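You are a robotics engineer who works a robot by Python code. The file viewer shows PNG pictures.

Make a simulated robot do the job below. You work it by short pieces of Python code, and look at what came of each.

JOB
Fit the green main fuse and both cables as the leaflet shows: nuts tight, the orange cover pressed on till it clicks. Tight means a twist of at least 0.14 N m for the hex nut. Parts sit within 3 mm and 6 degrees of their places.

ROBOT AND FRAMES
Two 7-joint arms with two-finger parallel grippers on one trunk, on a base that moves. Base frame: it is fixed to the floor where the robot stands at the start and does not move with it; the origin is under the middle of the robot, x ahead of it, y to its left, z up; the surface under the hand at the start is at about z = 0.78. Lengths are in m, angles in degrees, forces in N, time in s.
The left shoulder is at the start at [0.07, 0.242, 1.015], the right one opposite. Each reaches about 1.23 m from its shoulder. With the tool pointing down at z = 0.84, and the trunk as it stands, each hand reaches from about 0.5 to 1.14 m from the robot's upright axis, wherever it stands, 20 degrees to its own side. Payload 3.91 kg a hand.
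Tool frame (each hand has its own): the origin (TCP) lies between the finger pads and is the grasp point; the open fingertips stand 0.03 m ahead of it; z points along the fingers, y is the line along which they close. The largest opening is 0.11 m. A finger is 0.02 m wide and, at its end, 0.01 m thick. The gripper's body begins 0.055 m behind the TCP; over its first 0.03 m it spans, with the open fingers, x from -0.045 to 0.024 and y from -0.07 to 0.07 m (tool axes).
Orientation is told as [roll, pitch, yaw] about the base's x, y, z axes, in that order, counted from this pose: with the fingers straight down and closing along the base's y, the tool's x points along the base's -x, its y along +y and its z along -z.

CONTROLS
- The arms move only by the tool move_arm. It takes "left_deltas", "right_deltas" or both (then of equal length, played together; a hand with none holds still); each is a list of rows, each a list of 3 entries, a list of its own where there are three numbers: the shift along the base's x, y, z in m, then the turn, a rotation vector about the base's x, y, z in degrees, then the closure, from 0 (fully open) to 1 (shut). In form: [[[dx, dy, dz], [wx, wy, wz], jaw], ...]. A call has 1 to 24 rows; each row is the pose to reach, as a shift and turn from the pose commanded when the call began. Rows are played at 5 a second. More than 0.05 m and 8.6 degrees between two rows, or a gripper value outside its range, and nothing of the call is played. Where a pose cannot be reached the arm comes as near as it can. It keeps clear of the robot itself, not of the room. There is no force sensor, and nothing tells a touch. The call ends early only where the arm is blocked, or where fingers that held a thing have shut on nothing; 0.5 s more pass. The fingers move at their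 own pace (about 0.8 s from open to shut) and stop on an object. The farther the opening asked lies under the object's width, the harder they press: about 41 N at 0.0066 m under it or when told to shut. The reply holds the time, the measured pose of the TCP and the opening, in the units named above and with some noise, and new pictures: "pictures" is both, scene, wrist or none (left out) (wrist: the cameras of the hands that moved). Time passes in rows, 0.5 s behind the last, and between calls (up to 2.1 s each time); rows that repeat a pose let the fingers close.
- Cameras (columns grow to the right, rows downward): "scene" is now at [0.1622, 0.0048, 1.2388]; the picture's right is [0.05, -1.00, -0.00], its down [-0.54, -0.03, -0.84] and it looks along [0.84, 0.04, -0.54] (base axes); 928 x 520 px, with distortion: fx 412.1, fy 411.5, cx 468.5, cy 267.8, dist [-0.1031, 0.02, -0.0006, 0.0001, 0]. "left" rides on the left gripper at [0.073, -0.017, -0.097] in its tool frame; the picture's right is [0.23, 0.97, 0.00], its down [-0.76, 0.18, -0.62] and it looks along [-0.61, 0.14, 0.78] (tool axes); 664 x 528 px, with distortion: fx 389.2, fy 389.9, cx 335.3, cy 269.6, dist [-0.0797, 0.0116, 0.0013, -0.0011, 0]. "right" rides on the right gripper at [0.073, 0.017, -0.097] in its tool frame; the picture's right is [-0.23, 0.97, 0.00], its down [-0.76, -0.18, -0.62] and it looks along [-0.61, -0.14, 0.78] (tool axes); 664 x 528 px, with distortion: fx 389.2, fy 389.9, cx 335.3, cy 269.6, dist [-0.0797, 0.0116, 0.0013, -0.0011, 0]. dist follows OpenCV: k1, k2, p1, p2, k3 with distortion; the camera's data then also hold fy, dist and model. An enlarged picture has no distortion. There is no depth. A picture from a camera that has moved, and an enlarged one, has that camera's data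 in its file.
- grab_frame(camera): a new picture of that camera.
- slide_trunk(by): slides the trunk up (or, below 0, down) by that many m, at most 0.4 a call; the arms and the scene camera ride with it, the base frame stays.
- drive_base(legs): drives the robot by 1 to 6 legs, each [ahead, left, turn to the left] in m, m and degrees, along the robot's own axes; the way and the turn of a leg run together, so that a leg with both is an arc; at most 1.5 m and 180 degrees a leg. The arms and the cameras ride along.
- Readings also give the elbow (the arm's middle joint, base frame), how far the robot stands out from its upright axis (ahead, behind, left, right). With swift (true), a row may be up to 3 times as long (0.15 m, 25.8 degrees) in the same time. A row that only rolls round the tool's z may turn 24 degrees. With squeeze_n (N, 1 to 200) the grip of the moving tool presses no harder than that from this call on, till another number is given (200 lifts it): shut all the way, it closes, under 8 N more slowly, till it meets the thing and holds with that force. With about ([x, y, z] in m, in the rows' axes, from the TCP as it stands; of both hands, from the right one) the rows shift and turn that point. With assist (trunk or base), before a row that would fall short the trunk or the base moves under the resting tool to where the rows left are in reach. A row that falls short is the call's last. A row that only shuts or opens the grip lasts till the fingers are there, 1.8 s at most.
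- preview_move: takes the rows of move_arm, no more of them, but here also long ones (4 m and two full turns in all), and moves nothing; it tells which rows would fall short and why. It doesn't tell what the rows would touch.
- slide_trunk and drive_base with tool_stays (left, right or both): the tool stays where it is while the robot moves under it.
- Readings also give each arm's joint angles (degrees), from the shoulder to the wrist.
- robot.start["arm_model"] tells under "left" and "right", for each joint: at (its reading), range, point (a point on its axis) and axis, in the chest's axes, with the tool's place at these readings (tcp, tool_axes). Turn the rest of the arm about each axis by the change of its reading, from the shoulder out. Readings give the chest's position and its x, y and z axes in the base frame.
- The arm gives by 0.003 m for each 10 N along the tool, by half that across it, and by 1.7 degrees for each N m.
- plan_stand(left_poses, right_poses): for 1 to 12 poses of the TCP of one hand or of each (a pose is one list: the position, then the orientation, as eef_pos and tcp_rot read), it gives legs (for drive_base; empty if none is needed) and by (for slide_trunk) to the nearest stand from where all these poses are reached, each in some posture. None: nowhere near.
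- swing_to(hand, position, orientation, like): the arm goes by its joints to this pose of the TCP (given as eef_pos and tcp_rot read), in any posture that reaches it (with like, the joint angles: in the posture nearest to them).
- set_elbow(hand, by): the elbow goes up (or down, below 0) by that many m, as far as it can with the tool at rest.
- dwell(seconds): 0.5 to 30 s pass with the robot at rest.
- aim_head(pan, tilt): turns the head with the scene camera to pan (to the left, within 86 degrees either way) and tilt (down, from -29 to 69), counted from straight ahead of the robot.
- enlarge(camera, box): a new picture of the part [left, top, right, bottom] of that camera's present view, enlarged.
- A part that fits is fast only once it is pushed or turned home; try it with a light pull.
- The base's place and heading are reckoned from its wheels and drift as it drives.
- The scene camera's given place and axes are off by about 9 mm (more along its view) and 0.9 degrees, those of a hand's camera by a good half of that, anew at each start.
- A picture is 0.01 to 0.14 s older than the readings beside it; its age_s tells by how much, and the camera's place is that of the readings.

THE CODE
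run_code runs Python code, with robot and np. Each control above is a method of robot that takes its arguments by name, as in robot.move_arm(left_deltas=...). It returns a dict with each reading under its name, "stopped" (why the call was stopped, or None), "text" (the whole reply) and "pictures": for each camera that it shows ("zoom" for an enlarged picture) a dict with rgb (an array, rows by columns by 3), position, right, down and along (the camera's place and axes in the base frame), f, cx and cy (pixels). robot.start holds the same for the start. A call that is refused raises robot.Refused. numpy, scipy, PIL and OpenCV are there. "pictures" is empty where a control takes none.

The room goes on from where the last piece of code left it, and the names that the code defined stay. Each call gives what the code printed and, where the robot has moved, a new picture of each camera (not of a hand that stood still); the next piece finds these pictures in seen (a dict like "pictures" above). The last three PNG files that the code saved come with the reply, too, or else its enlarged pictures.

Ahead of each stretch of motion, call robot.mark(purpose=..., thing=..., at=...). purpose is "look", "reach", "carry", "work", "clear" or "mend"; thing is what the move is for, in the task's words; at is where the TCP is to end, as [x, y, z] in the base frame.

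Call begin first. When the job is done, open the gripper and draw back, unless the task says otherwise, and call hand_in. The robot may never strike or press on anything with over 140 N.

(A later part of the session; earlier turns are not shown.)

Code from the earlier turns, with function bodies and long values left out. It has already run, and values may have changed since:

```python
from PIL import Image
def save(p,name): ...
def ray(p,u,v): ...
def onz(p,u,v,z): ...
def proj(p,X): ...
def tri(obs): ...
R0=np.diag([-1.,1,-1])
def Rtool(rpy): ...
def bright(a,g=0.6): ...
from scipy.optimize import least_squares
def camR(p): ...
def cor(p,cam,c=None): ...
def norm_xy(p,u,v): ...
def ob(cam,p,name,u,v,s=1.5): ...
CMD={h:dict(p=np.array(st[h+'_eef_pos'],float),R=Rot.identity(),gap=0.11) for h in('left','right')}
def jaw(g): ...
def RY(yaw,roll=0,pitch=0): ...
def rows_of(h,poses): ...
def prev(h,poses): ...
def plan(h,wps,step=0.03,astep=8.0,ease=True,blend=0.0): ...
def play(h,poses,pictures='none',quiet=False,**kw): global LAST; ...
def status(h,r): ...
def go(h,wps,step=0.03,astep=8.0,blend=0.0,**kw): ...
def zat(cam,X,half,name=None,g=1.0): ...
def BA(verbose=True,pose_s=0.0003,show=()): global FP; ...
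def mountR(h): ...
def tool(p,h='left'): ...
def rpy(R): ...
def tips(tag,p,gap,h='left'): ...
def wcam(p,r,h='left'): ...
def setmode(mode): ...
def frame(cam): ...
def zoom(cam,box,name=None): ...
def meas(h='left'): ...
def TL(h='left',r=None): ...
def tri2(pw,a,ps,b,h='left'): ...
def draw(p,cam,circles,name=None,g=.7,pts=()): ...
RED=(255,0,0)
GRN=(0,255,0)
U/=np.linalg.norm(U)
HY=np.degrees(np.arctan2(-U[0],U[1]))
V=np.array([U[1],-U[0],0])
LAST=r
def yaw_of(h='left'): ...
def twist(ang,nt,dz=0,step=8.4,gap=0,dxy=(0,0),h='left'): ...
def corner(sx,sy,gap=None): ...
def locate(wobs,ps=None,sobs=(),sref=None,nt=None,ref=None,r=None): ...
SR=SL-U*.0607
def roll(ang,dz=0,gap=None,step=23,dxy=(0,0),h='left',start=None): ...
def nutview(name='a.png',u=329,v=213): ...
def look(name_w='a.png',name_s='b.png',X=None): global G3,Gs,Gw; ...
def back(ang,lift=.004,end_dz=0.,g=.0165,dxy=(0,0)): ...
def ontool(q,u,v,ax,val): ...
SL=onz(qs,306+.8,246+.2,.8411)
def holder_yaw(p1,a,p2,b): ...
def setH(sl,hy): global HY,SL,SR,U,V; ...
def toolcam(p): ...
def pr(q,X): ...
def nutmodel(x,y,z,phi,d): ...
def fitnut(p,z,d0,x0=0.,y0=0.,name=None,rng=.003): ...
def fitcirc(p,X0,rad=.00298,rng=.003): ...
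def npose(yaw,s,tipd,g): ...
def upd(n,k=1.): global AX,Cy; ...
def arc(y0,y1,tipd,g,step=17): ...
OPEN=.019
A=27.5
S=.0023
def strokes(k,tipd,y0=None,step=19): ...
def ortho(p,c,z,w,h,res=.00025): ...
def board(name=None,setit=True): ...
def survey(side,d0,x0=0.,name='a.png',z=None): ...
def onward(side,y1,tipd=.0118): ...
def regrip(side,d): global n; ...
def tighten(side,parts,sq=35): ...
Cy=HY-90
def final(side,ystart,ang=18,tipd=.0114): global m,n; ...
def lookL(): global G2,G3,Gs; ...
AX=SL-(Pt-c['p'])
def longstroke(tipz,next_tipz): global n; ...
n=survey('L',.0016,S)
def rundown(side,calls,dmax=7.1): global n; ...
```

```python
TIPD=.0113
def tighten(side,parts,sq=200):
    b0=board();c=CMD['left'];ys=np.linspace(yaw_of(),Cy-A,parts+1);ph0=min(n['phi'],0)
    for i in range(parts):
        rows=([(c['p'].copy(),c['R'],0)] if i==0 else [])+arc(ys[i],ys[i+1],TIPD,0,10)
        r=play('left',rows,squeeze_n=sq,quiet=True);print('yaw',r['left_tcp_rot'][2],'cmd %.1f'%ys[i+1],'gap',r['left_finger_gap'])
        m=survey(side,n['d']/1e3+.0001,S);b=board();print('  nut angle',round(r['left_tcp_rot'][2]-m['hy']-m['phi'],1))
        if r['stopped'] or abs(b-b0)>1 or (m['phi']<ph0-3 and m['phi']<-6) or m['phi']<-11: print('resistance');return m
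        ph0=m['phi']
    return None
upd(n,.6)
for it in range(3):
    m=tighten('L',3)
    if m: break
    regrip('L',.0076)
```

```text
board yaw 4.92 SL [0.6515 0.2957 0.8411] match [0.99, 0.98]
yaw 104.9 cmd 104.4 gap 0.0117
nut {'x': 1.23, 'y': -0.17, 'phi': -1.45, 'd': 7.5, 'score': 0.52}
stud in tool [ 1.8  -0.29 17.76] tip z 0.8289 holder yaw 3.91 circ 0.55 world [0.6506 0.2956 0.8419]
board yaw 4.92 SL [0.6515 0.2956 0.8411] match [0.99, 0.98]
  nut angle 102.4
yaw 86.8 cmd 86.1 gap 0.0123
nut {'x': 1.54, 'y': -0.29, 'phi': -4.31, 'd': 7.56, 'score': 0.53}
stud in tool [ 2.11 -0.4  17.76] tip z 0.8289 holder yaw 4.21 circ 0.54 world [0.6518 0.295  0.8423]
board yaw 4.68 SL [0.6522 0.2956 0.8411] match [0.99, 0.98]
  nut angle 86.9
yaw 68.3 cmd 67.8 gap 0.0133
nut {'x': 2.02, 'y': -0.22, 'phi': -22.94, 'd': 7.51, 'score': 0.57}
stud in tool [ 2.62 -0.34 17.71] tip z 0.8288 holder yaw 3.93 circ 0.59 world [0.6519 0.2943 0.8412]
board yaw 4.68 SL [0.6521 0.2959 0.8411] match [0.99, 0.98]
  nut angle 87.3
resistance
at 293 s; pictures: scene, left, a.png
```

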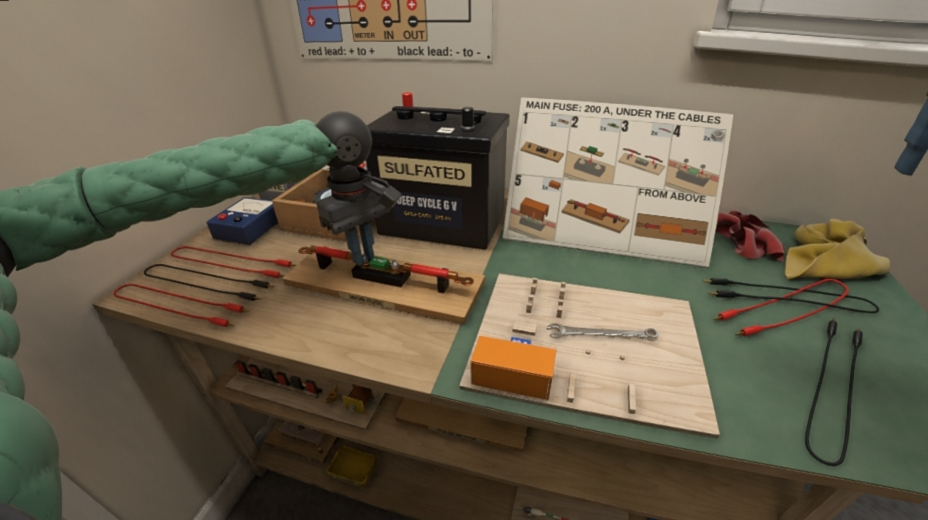

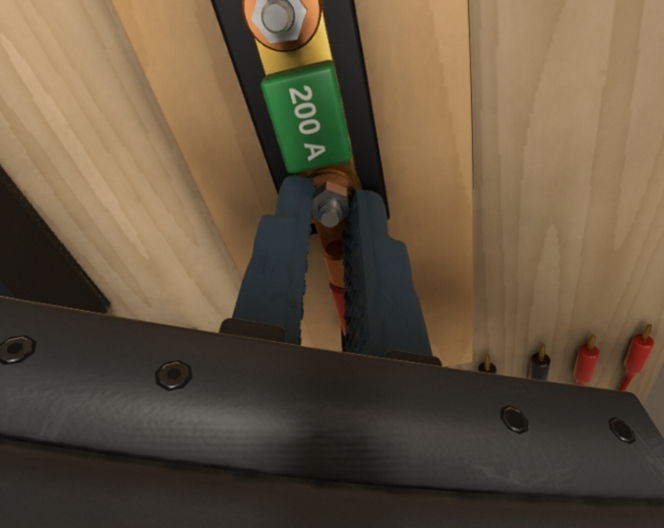

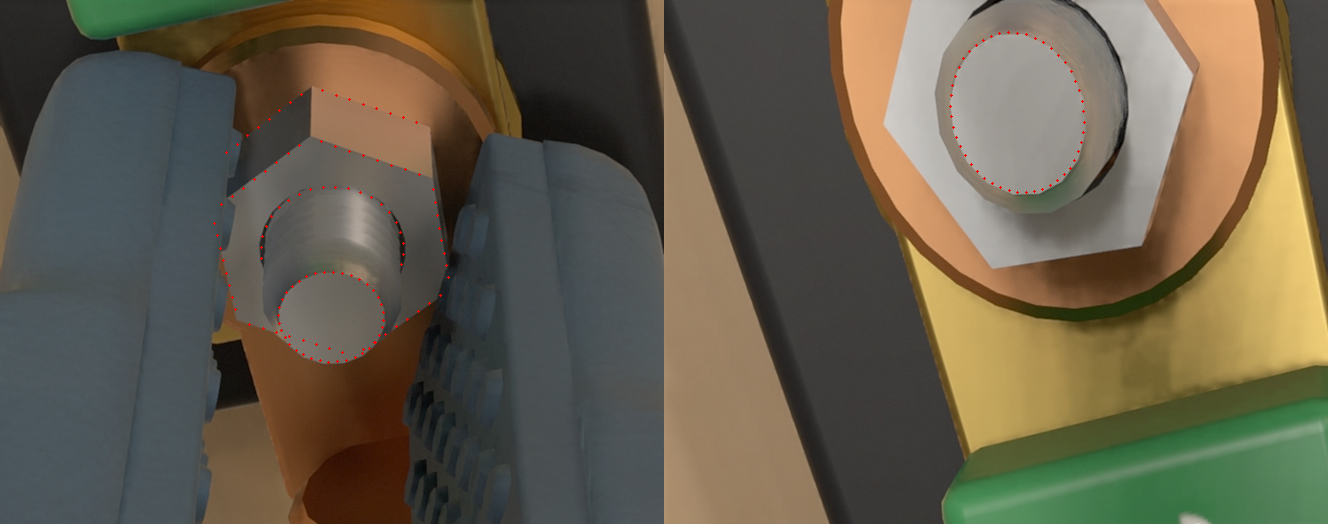

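```python
final('L',91.5,16,.011)
```

```text
nut {'x': 1.78, 'y': -0.96, 'phi': -0.39, 'd': 7.49, 'score': 0.65}
stud in tool [ 2.08 -1.02 18.51] tip z 0.8296 holder yaw 5.25 circ 0.56 world [0.6517 0.2949 0.8419]
nut angle on holder 86.83657872197513
t 296.2 pos [0.6519, 0.2987, 0.8608] rot [-0.1, 0.3, 75.8] gap 0.0132 err mm [-0.3  1.3 -0.9] deg [-0.32 -0.02  0.3 ] q [88.2, 75.4, -84.5, 116.2, 91.1, -93.0, 116.6]
nut {'x': 2.94, 'y': -0.26, 'phi': -14.74, 'd': 7.52, 'score': 0.54}
stud in tool [ 3.28 -0.33 18.41] tip z 0.8295 holder yaw 4.88 circ 0.35 world [0.6514 0.2953 0.8424]
nut angle on holder 85.66144798490603
board yaw 4.86 SL [0.6514 0.2958 0.8411] match [0.99, 0.98]
at 296 s; pictures: scene, left, a.png, b.png
```

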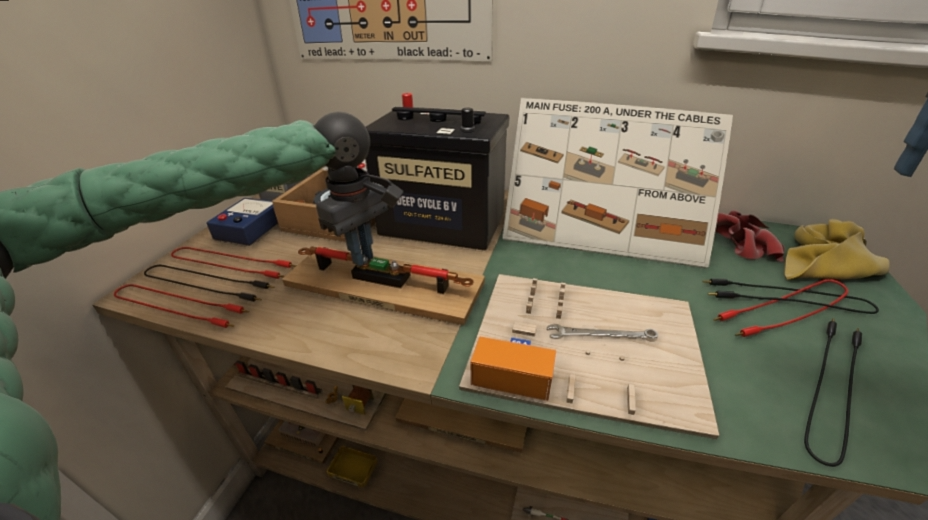

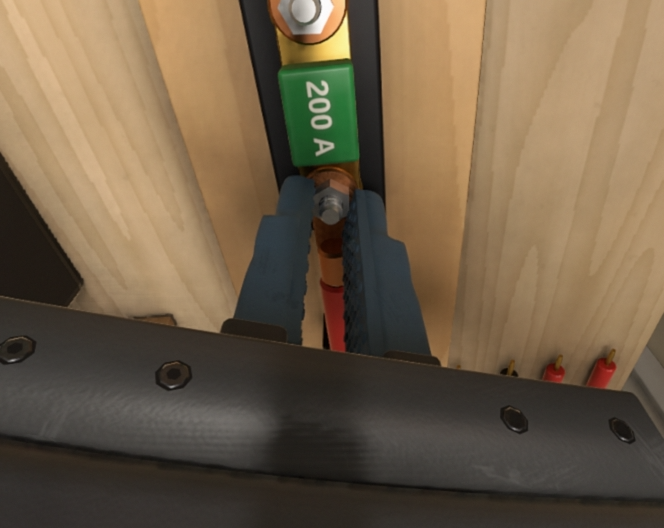

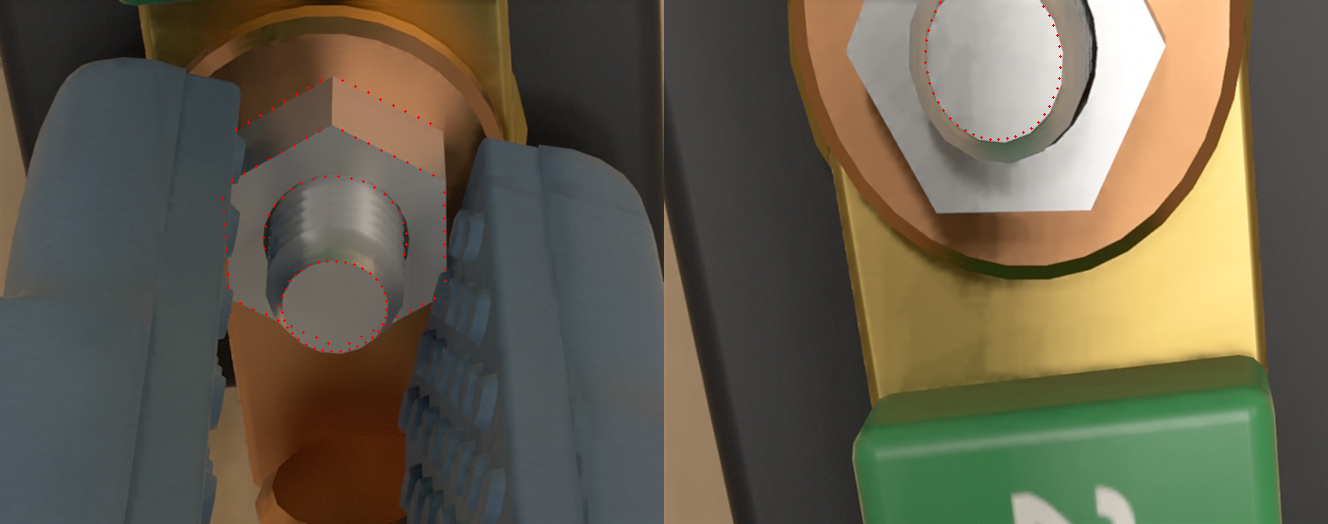

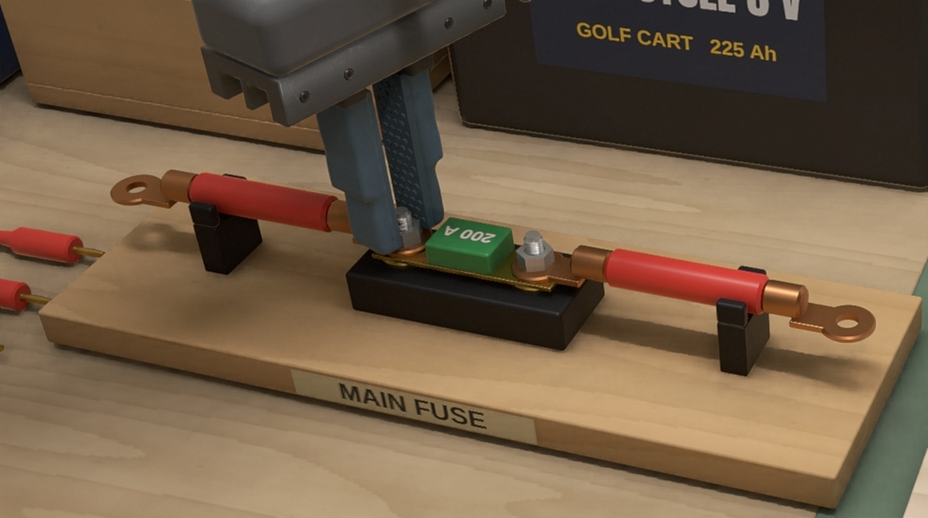

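```python
K1=zat('scene',[.53,-.03,.815],65,'a.png',.8)
K2=zat('scene',(SL+SR)/2-[0,0,.025],42,'b.png',.5)
print(LAST['text'])
```

```text
clock: 296.2
left_eef_pos: [0.6519, 0.2987, 0.8608]
left_tcp_rot: [-0.1, 0.3, 75.8]
left_finger_gap: 0.0132
left_joint angles: [88.2, 75.4, -84.5, 116.2, 91.1, -93.0, 116.6]
left_elbow: [0.2354, 0.5951, 1.0229]
right_eef_pos: [0.6803, -0.4551, 1.1298]
right_tcp_rot: [-0.1, 0.1, 0.1]
right_finger_gap: 0.1098
right_joint angles: [101.5, 54.3, -70.8, 108.1, -73.9, 114.4, -121.6]
right_elbow: [0.4069, -0.8216, 1.1098]
left joints allow a turn about the tool's z of: [280.0, -50.0]
trunk travel left (down, up): [-0.471, 0.469]
robot x, y, heading: [-0.0004, -0.1596, -0.0]
stands out: [0.744, 0.27, 0.843, 0.753]
chest position: [0.0068, -0.1595, 1.0279]
chest axes: [[1.0, 0.0012, -0.0082], [-0.0012, 1.0, -0.001], [0.0082, 0.001, 1.0]]
head pan, tilt: [22.1, 35.9]
at 296 s; pictures: a.png, b.png
```

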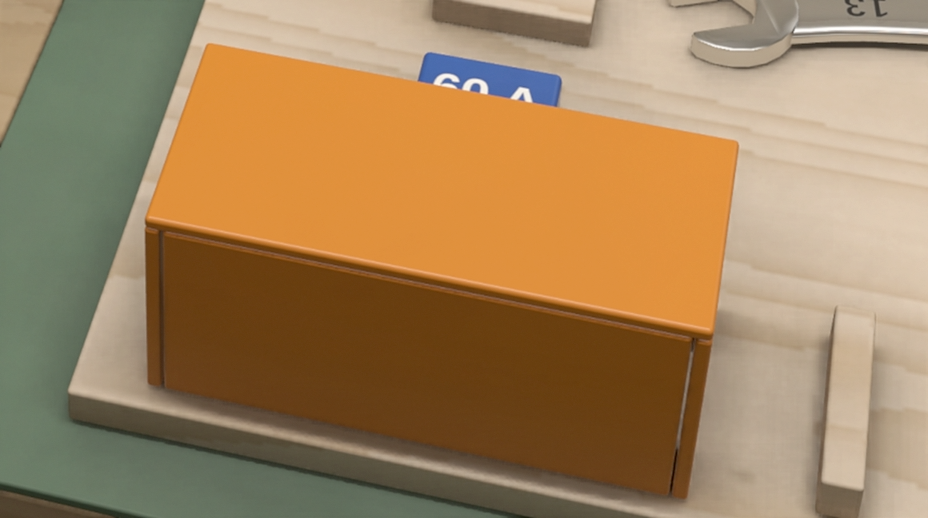

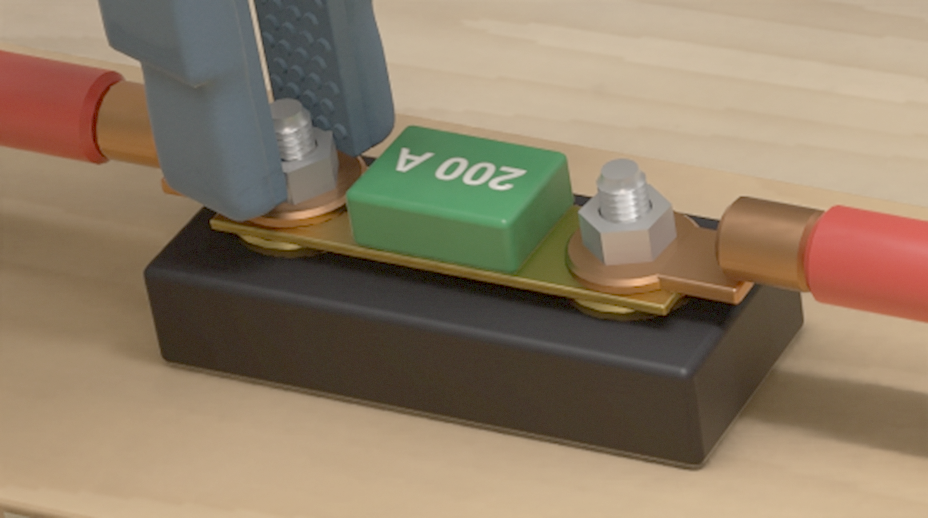

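```python
def boxpt(c,yaw,L,W,z,su,sv):
    a=np.radians(yaw);u=np.array([-np.sin(a),np.cos(a),0]);v=np.array([u[1],-u[0],0]);return np.r_[c[:2],z]+su*L/2*u+sv*W/2*v
q=cor(K1,'scene');zb=.7878
obs=[(1,1,1,207,43),(-1,1,1,740,141),(-1,-1,1,714,331),(1,-1,1,146,217),(1,-1,0,148,384),(-1,-1,0,687,499)]
s=least_squares(lambda x:np.concatenate([proj(q,boxpt(x[:2],x[2],x[3],x[4],zb+t*x[5],su,sv))-[u,v] for su,sv,t,u,v in obs]),[.53,-.03,6,.1,.05,.05],x_scale=[.001,.001,1,.001,.001,.001]);print(s.x,s.fun.round(1));COV=s.x
q=cor(K2,'scene');sl=onz(q,286,107,.8411);sr=onz(q,619,169,.8411);print(sl,sr,SL,SR);M=(sl+sr)/2
obs=[(1,-1,1,142,270),(1,-1,0,163,362),(-1,-1,0,703,469),(-1,-1,1,691,373),(-1,1,0,805,322)]
s=least_squares(lambda x:np.concatenate([proj(q,boxpt(M,x[0],x[1],x[2],x[3] if t else x[4],su,sv))-[u,v] for su,sv,t,u,v in obs]),[5,.1,.045,.82,.8],x_scale=[1,.001,.001,.001,.001]);print(s.x,s.fun.round(1));BLK=s.x
r=prev('left',[([.65,.298,.91],RY(80),.03),([COV[0],COV[1],.90],RY(COV[2]+90),.08),([COV[0],COV[1],.84],RY(COV[2]+90),.08)])
r=prev('left',[([.65,.298,.91],RY(70),.03),([.6,.1,.91],RY(0),.05),([COV[0],COV[1],.90],RY(COV[2]-90),.08),([COV[0],COV[1],.84],RY(COV[2]-90),.08)])
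```

```text
[ 0.5289 -0.0254  7.4251  0.1068  0.0477  0.049 ] [-0.2 -0.4 -0.6  0.3  0.4  0.  -0.2  0.1  0.4 -0.1  0.1  0.1]
[0.6511 0.2954 0.8411] [0.6557 0.2351 0.8411] [0.6514 0.2958 0.8411] [0.6566 0.2353 0.8411]
[5.261  0.0987 0.0407 0.8186 0.7995] [-0.1  0.  -0.3  0.7  0.  -1.6 -1.   0.1  1.   0.9]
every row is in reach
every row is in reach
at 296 s; pictures: scene
```

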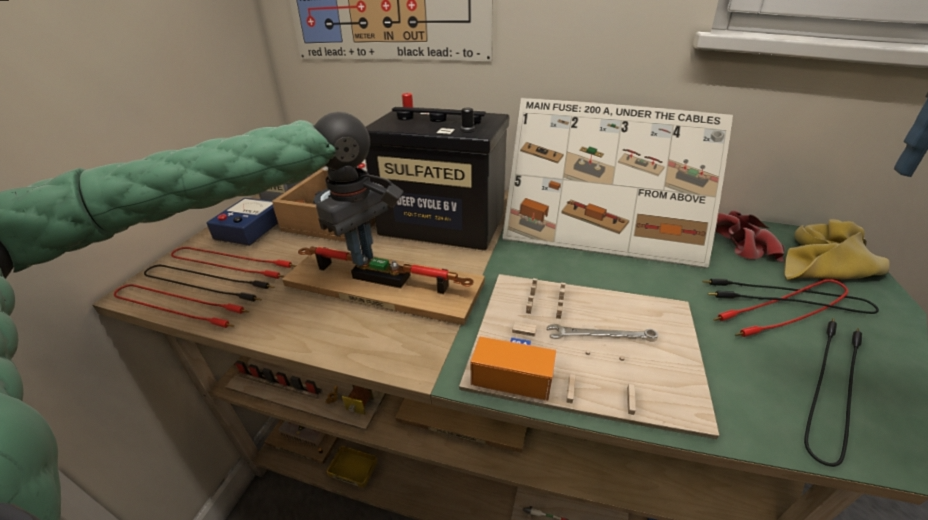

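```python
c=CMD['left'];p0=c['p'].copy();yc=COV[2]-90
robot.mark(purpose='clear',thing='second hex nut',at=list(map(float,p0+[0,0,.04])))
r=play('left',[(p0,c['R'],.02)],quiet=True)
robot.mark(purpose='reach',thing='orange cover',at=[float(COV[0]),float(COV[1]),0.842])
r=go('left',[(p0+[0,0,.035],None,None),(p0+[-.008,-.025,.052],RY(60),.026),([.59,.13,.917],RY(-10),.05),([COV[0]+.005,COV[1]+.015,.905],RY(yc+5),.07),([COV[0],COV[1],.878],RY(yc),.07)],astep=8.4,blend=1)
F=zoom('left',[160,0,520,340],'a.png')
Fs=zat('scene',[.53,-.03,.825],65,'b.png',.8)
Fh=zat('scene',(SL+SR)/2-[0,0,.02],42,'c.png',.6)
P,R=TL();print([proj(cor(F,'left'),boxpt(COV[:2],COV[2],COV[3],COV[4],.7878+COV[5],su,sv)).round() for su in(1,-1) for sv in(1,-1)])
```

```text
t 302.2 pos [0.5287, -0.0235, 0.8791] rot [0.0, 0.1, -82.4] gap 0.0702 err mm [-0.2  1.9  1.1] deg [0.1  0.01 0.17] q [89.3, 49.6, -82.6, 135.5, 94.1, -95.1, 3.4]
[array([474., 120.]), array([258.,  61.]), array([348., 467.]), array([204., 442.])]
at 302 s; pictures: scene, left, a.png, b.png, c.png
```

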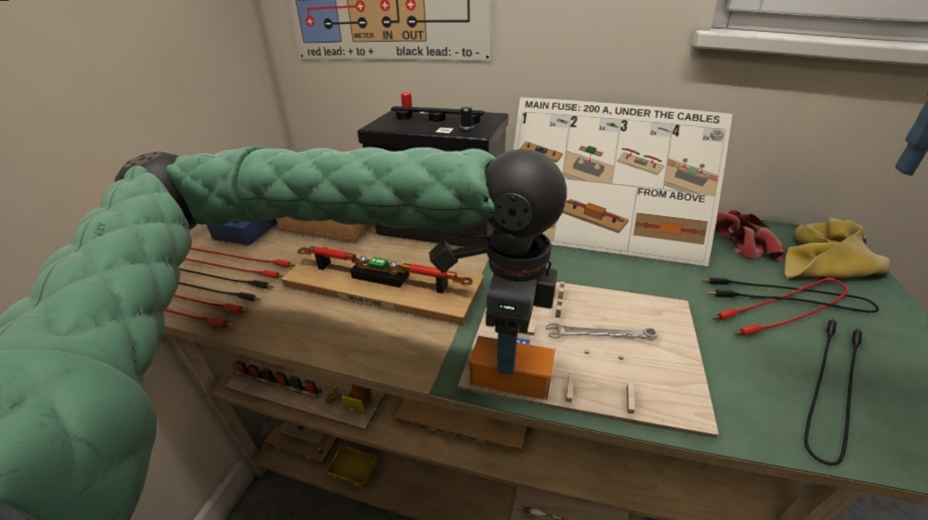

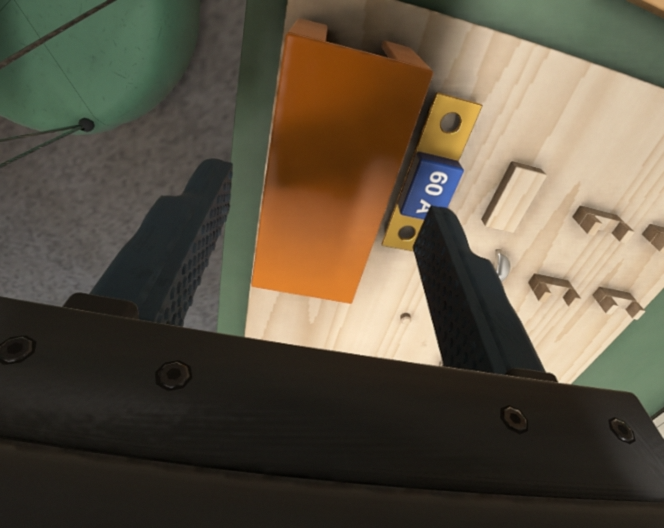

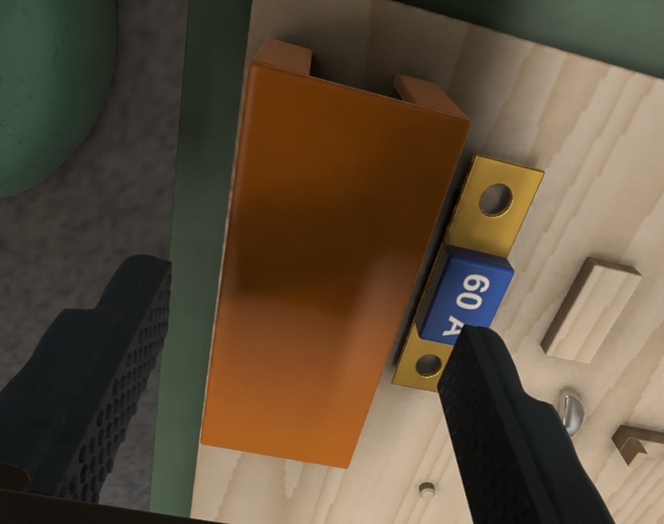

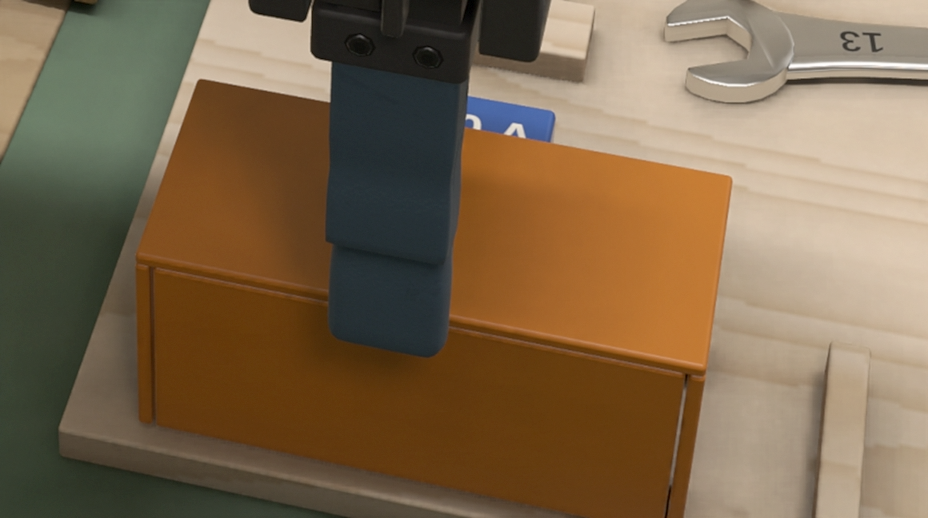

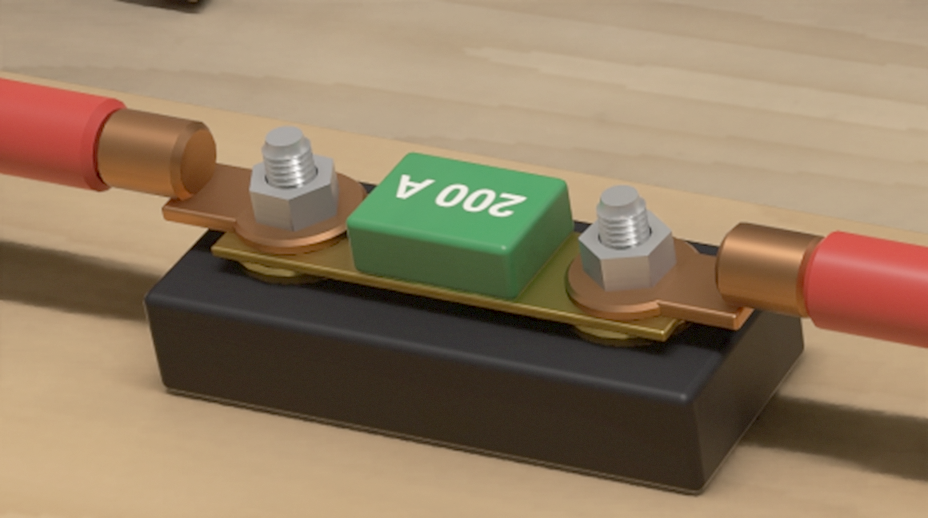

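```python
Cs=np.array([tri2(F,a,Fs,b) for a,b in(((470,120),(199,79)),((252,60),(137,252)),((348,468),(733,176)),((201,443),(707,367)))])
P,R=TL();ct=R.T@(Cs.mean(0)-P);print(ct,np.linalg.norm(Cs[0]-Cs[2]),np.linalg.norm(Cs[0]-Cs[1]))
sh=R@(ct-np.array([0,0,.005]));print(sh)
r=go('left',[(CMD['left']['p']+sh,None,.062)],step=.014)
c=CMD['left'];r=play('left',[(c['p'].copy(),c['R'],0.0)],squeeze_n=35)
F=zoom('left',[180,10,520,360],'a.png')
Fs=zat('scene',[.53,-.03,.815],65,'b.png',.8)
```

```text
world [0.5446 0.0303 0.8377] tool [0.0511 0.0228 0.0415] miss mm 0.21
world [0.4974 0.0243 0.8382] tool [ 0.0514 -0.0247  0.041 ] miss mm 0.33
world [ 0.5592 -0.0752  0.8373] tool [-0.0553  0.0234  0.0417] miss mm 0.3
world [ 0.5113 -0.0813  0.8377] tool [-0.0551 -0.0249  0.0413] miss mm 0.03
[-0.002  -0.0008  0.0414] 0.10649327551061179 0.04753242212133189
[-0.0006 -0.002  -0.0364]
t 303.5 pos [0.5276, -0.0286, 0.8398] rot [0.0, 0.1, -82.4] gap 0.0631 err mm [-0.7 -1.2 -1.8] deg [0.1  0.01 0.17] q [86.2, 49.1, -84.6, 135.6, 89.7, -93.6, 3.8]
t 304.6 pos [0.528, -0.0287, 0.8394] rot [-0.1, 0.2, -82.4] gap 0.0483 err mm [-0.3 -1.3 -2.2] deg [0.19 0.13 0.18] q [86.2, 49.0, -84.6, 135.5, 89.7, -93.7, 3.7]
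at 305 s; pictures: scene, left, a.png, b.png
```

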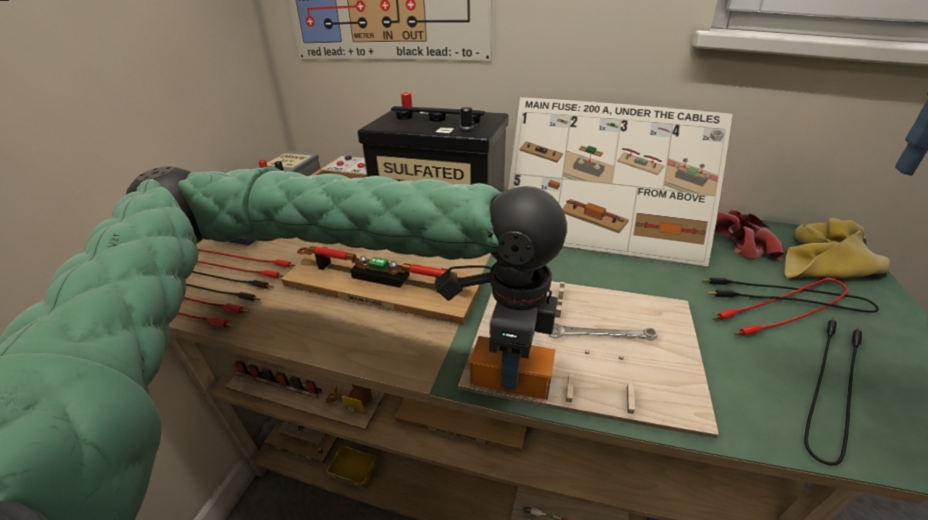

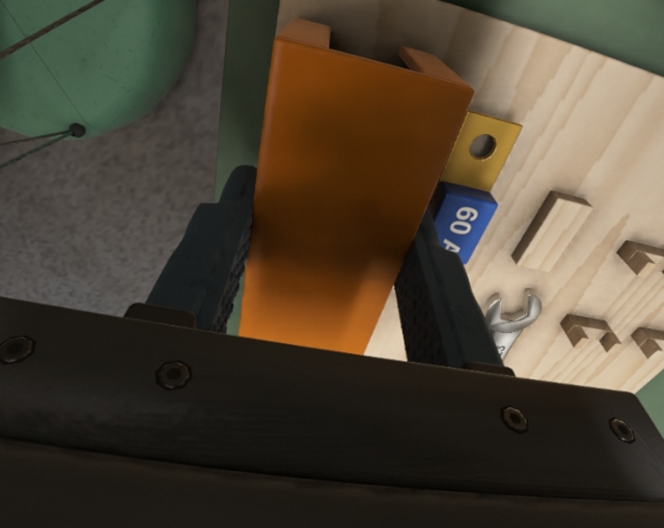

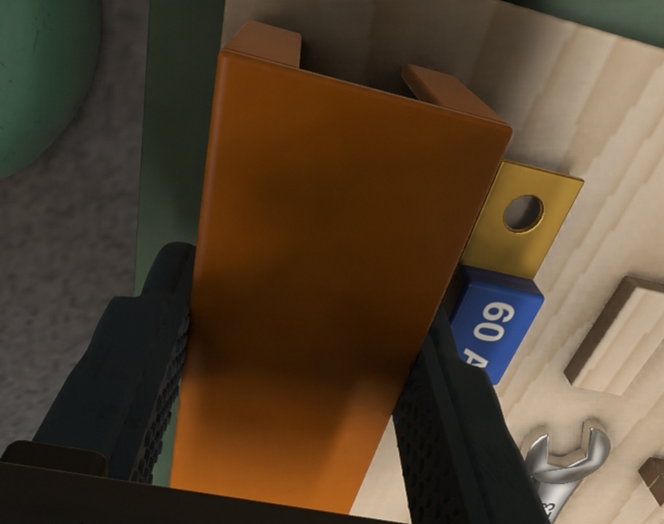

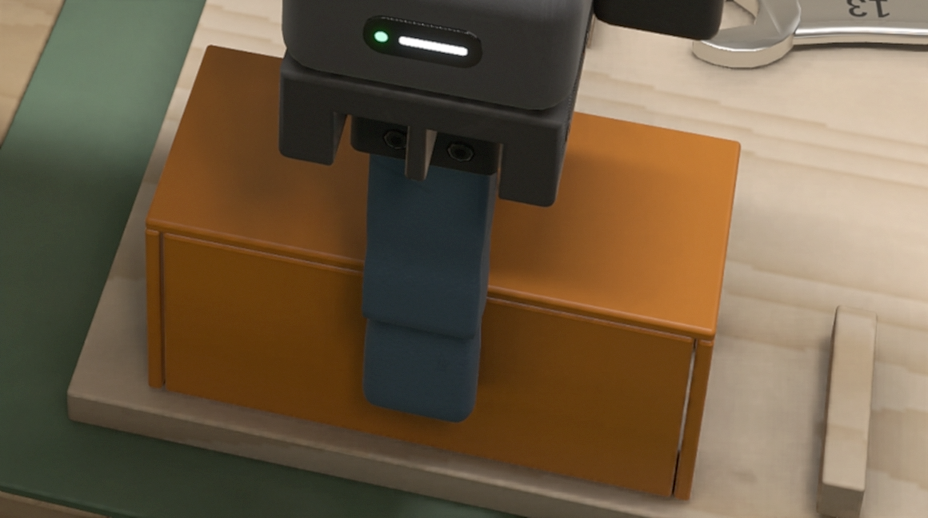

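```python
a=tri2(F,(514,129),Fs,(208,45));b=tri2(F,(219,48),Fs,(146,219));bb=tri2(F,(247,20),Fs,(149,386))
P,R=TL();e=R.T@((a+b)/2-P);CT=np.array([e[0]-.0535,0,e[2]]);print('cover top centre in tool',CT)
board();M=(SL+SR)/2;Rg=RY(HY+.1-90)
tg=np.r_[M[:2],.8255+.049]-Rg.as_matrix()@R0@CT
robot.mark(purpose='carry',thing='orange cover',at=list(map(float,tg-[0,0,.025])))
p0=CMD['left']['p'].copy();off=np.array([0,.0003,-.001])
r=go('left',[(p0+[0,0,.045],None,None),(p0+[.012,.03,.085],None,None),(np.r_[tg[:2],.925]-[.006,.015,0],Rg,None),(np.r_[tg[:2],.90]-off,Rg,None),(tg-off,Rg,None)],step=.022,blend=.8)
def lookC():
    global F,Fs
    F=zoom('left',[230,0,510,222]);Fs=zat('scene',np.r_[M[:2],.835],62)
    P,R=TL()
    cp=[(P+R@(CT+[su*.0535,sv*.0241,t*.049]),RED) for su in(1,-1) for sv in(1,-1) for t in(0,1)]
    bp=[(boxpt(M,HY,BLK[1],BLK[2],z,su,sv),GRN) for su in(1,-1) for sv in(1,-1) for z in BLK[3:5]]
    draw(F,'left',[],'a.png',.6,cp+bp);draw(Fs,'scene',[],'b.png',.6,cp+bp)
lookC()
```

```text
world [0.5432 0.0293 0.8393] tool [0.0555 0.0228 0.0003] miss mm 0.15
world [0.4964 0.0234 0.8392] tool [ 0.0558 -0.0244  0.0005] miss mm 0.12
world [0.4964 0.0231 0.7908] tool [ 0.0553 -0.0244  0.0489] miss mm 0.87
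cover top centre in tool [0.0022 0.     0.0004]
board yaw 4.79 SL [0.6513 0.296  0.8411] match [0.98, 0.76]
t 310.0 pos [0.6538, 0.2609, 0.8752] rot [0.1, -0.2, -85.3] gap 0.0483 err mm [-0.2 -2.4 -0.7] deg [-0.19 -0.12 -0.19] q [87.0, 72.3, -81.2, 117.4, 91.5, -95.3, -40.2]
at 310 s; pictures: scene, left, a.png, b.png
```

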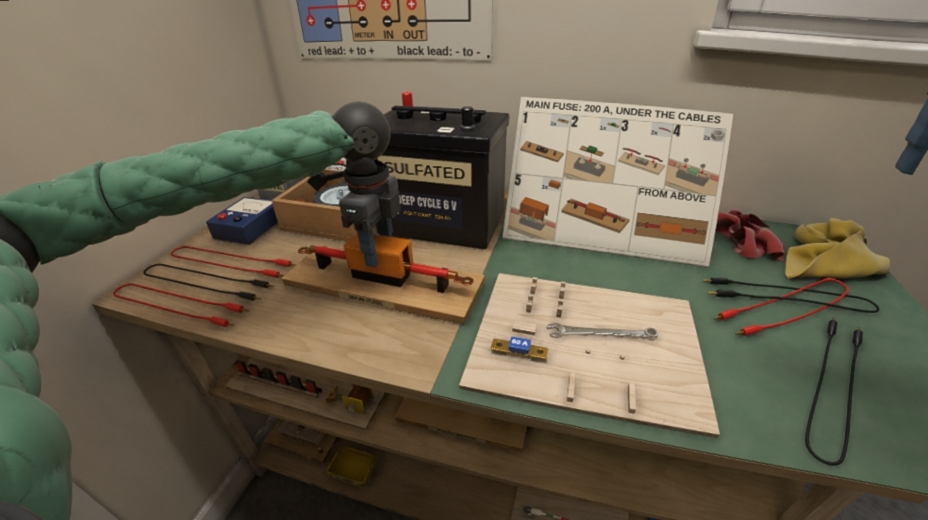

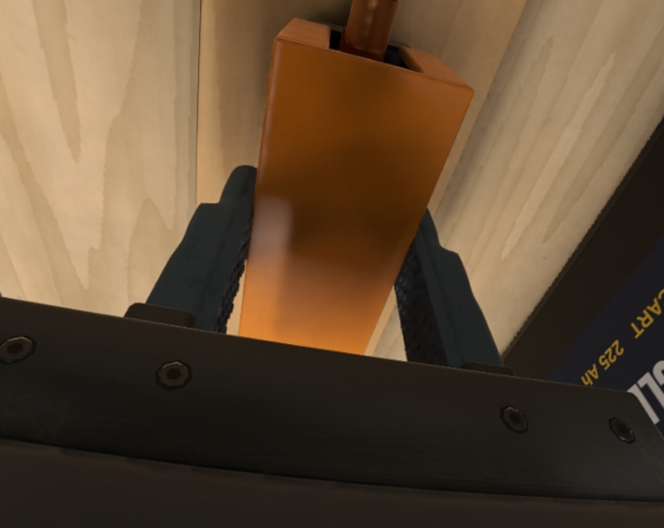

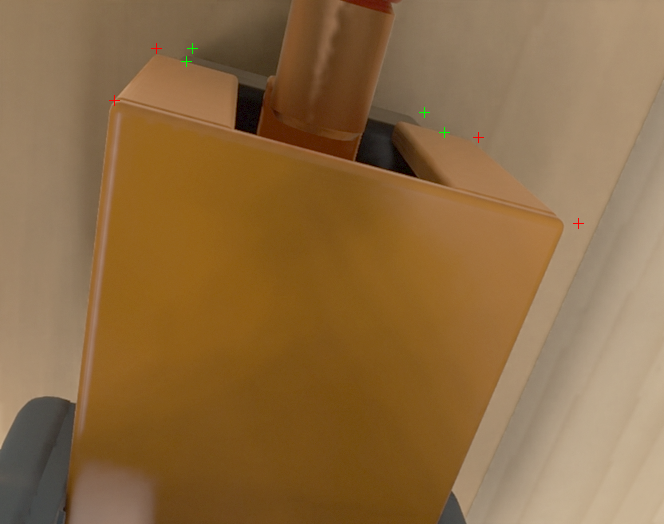

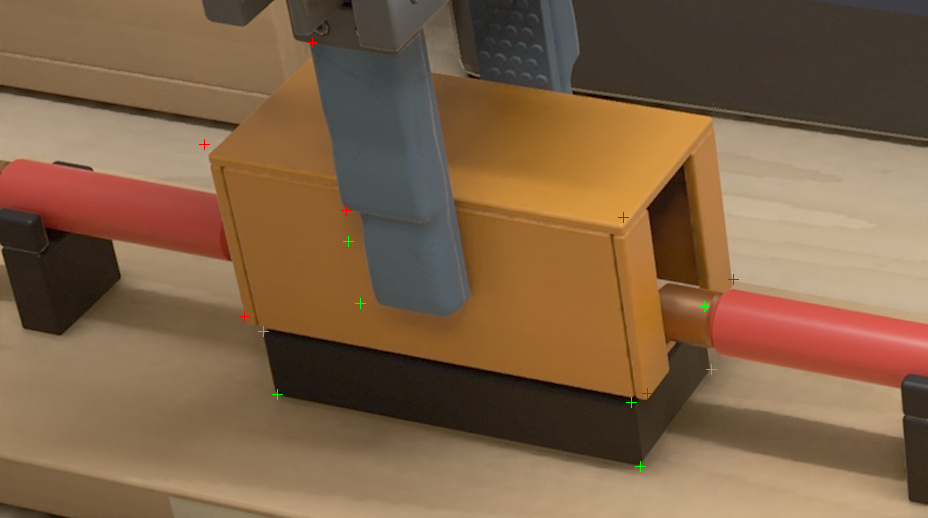

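```python
W1=zoom('left',[265,0,375,87]);W2=zoom('left',[365,15,485,110])
Image.fromarray(bright(np.hstack([W1['rgb'],W2['rgb']]),.5)).save('a.png')
S1=zat('scene',boxpt(M,HY,.1,.04,.818,1,-1),22);S2=zat('scene',boxpt(M,HY,.1,.04,.816,-1,-.3),22)
Image.fromarray(bright(np.vstack([S1['rgb'],S2['rgb']]),.5)).save('b.png')
```

```text
at 310 s; pictures: a.png, b.png
```

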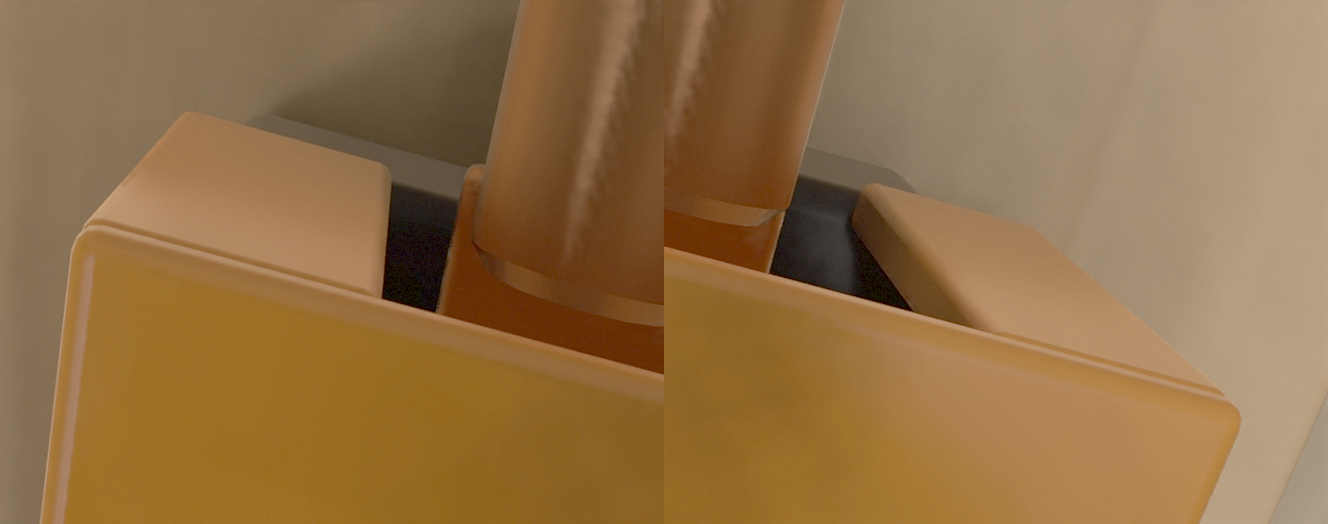

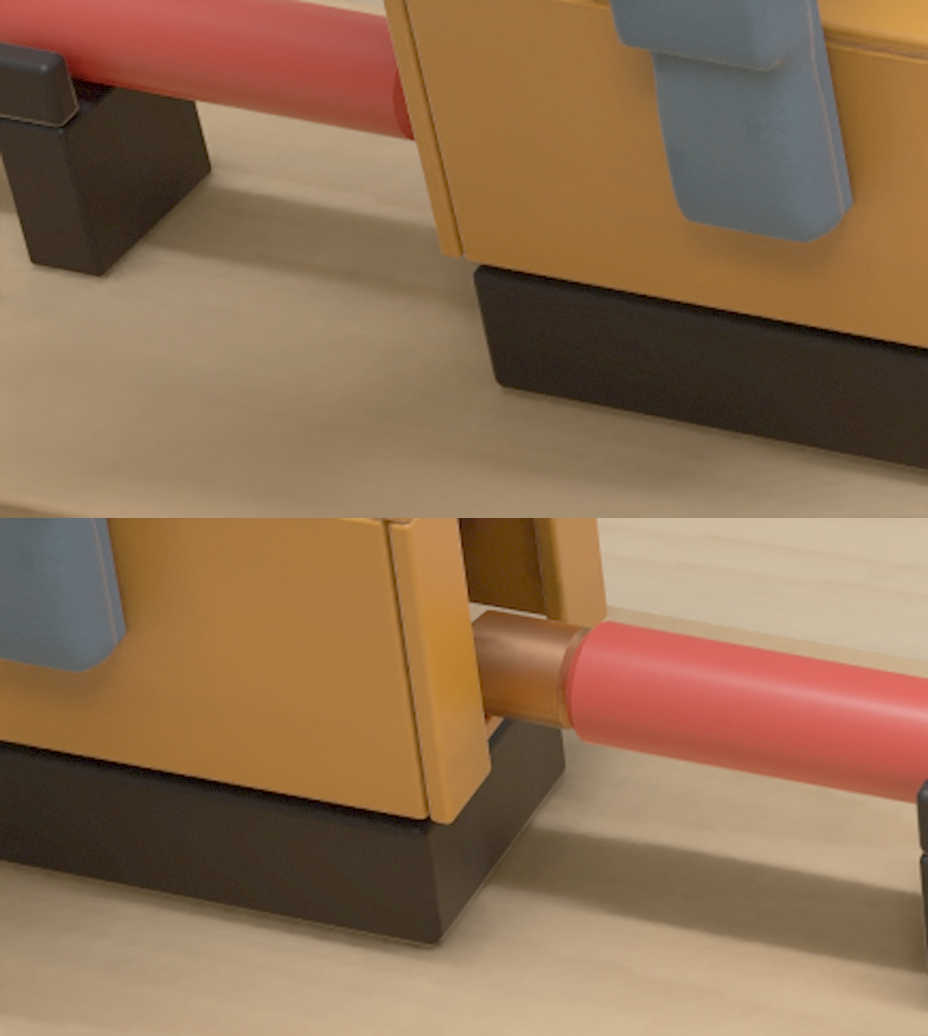

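```python
def fitcover(so,wo,z0=.823):
    def res(x):
        cv=lambda su,sv,t:boxpt(x[:2],x[3],x[4],x[5],x[2]+t*x[6]+su*x[13],su,sv)
        bl=lambda su,sv,t:boxpt(x[7:9],x[9],BLK[1],BLK[2],BLK[3] if t else BLK[4],su,sv)
        o=[]
        for k,p,su,sv,t,u,v in so: o+=list((proj(cor(p,'scene'),(cv if k=='c' else bl)(su,sv,t))-[u,v])/p['f']*.75/.0002)
        for k,p,su,sv,t,u,v in wo: o+=list((proj(cor(p,'left'),(cv if k=='c' else bl)(su,sv,t)-x[10:13])-[u,v])/p['f']*.13/.0002)
        return np.r_[o,(x[4:7]-[.1068,.0478,.049])/.0004,x[10:13]/.0015,x[13]/.0005]
    s=least_squares(res,np.r_[M[:2],z0,HY,.1068,.0478,.049,M[:2],HY,0,0,0,0],x_scale=[.001]*3+[1]+[.001]*5+[1]+[.001]*4);x=s.x
    d=np.r_[x[7:9]-x[:2],0];print('block-cover mm',(d*1e3).round(2),'U,V',round(d@U*1e3,2),round(d@V*1e3,2),'dyaw %.2f'%(x[9]-x[3]),'bottom z %.4f'%x[2],'tilt mm %.2f'%(x[13]*1e3),'size',x[4:7],'cam',x[10:13]);print(s.fun.round(1));return d,x[9]-x[3],x[2]
d,dy,zc_=fitcover([('c',S1,1,-1,0,442,255),('b',S1,1,-1,0,498,387),('c',S2,-1,-1,0,447,306),('c',S2,-1,1,0,607,99),('b',S2,-1,-1,0,436,428),('b',S2,-1,1,0,566,251),('c',Fs,1,-1,1,208,155),('c',Fs,-1,-1,1,623,228),('c',Fs,-1,1,1,713,118)],
 [('c',W1,1,-1,0,186,109),('c',W1,1,-1,1,76,228),('b',W1,1,-1,0,263,113),('c',W2,1,1,0,372,229),('c',W2,1,1,1,581,415),('b',W2,1,1,0,229,170)])
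q=toolcam(F);pz=lambda u,v,z:(lambda o,dd:o+dd*(z-o[2])/dd[2])(*ray(q,u,v))
e=pz(600,257,.075)-pz(468,524,.075);e2=pz(562,232,.003)-pz(441,521,.003);e3=pz(110,104,.003)-pz(66,521,.003);print([np.degrees(np.arctan2(a[1],a[0])).round(2) for a in(e,e2,e3)])
```

```text
block-cover mm [-0.92  2.16  0.  ] U,V 2.23 -0.73 dyaw 0.32 bottom z 0.8230 tilt mm -0.19 size [0.1065 0.0486 0.0484] cam [0.0009 0.0011 0.0001]
[-0.6 -0.1 -1.1 -1.   0.5  1.4  0.  -0.9  1.   1.   1.  -0.  -0.6 -0.4
 -0.9 -0.2  0.8 -0.2 -0.8 -1.6  1.9  2.1 -3.4 -1.2 -0.6 -1.4 -0.9  0.2
  3.4  0.9 -0.9  2.  -1.6  0.6  0.7  0.1 -0.4]
[np.float64(1.51), np.float64(-0.87), np.float64(-0.49)]
at 310 s; pictures: none, as the robot has not moved
```

```python
p0=CMD['left']['p'].copy();Rc=RY(.3)*CMD['left']['R'];sh=d*.8
r=play('left',[(p0+sh-[0,0,z],Rc,0) for z in(.001,.0027,.0027)])
def lookC2():
    global W1,W2,S1,S2,Fs
    W1=zoom('left',[265,0,375,87]);W2=zoom('left',[365,15,485,110])
    Image.fromarray(bright(np.hstack([W1['rgb'],W2['rgb']]),.5)).save('a.png')
    S1=zat('scene',boxpt(M,HY,.1,.04,.818,1,-1),22);S2=zat('scene',boxpt(M,HY,.1,.04,.816,-1,-.3),22)
    Image.fromarray(bright(np.vstack([S1['rgb'],S2['rgb']]),.5)).save('b.png')
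    Fs=zat('scene',np.r_[M[:2],.835],62,'c.png',.6)
lookC2()
```

```text
t 310.8 pos [0.6538, 0.2628, 0.8715] rot [0.1, -0.1, -84.7] gap 0.0483 err mm [ 0.5 -2.2 -1.7] deg [-0.09 -0.11  0.11] q [86.7, 72.6, -81.3, 117.5, 91.4, -95.0, -39.9]
at 311 s; pictures: scene, left, a.png, b.png, c.png
```

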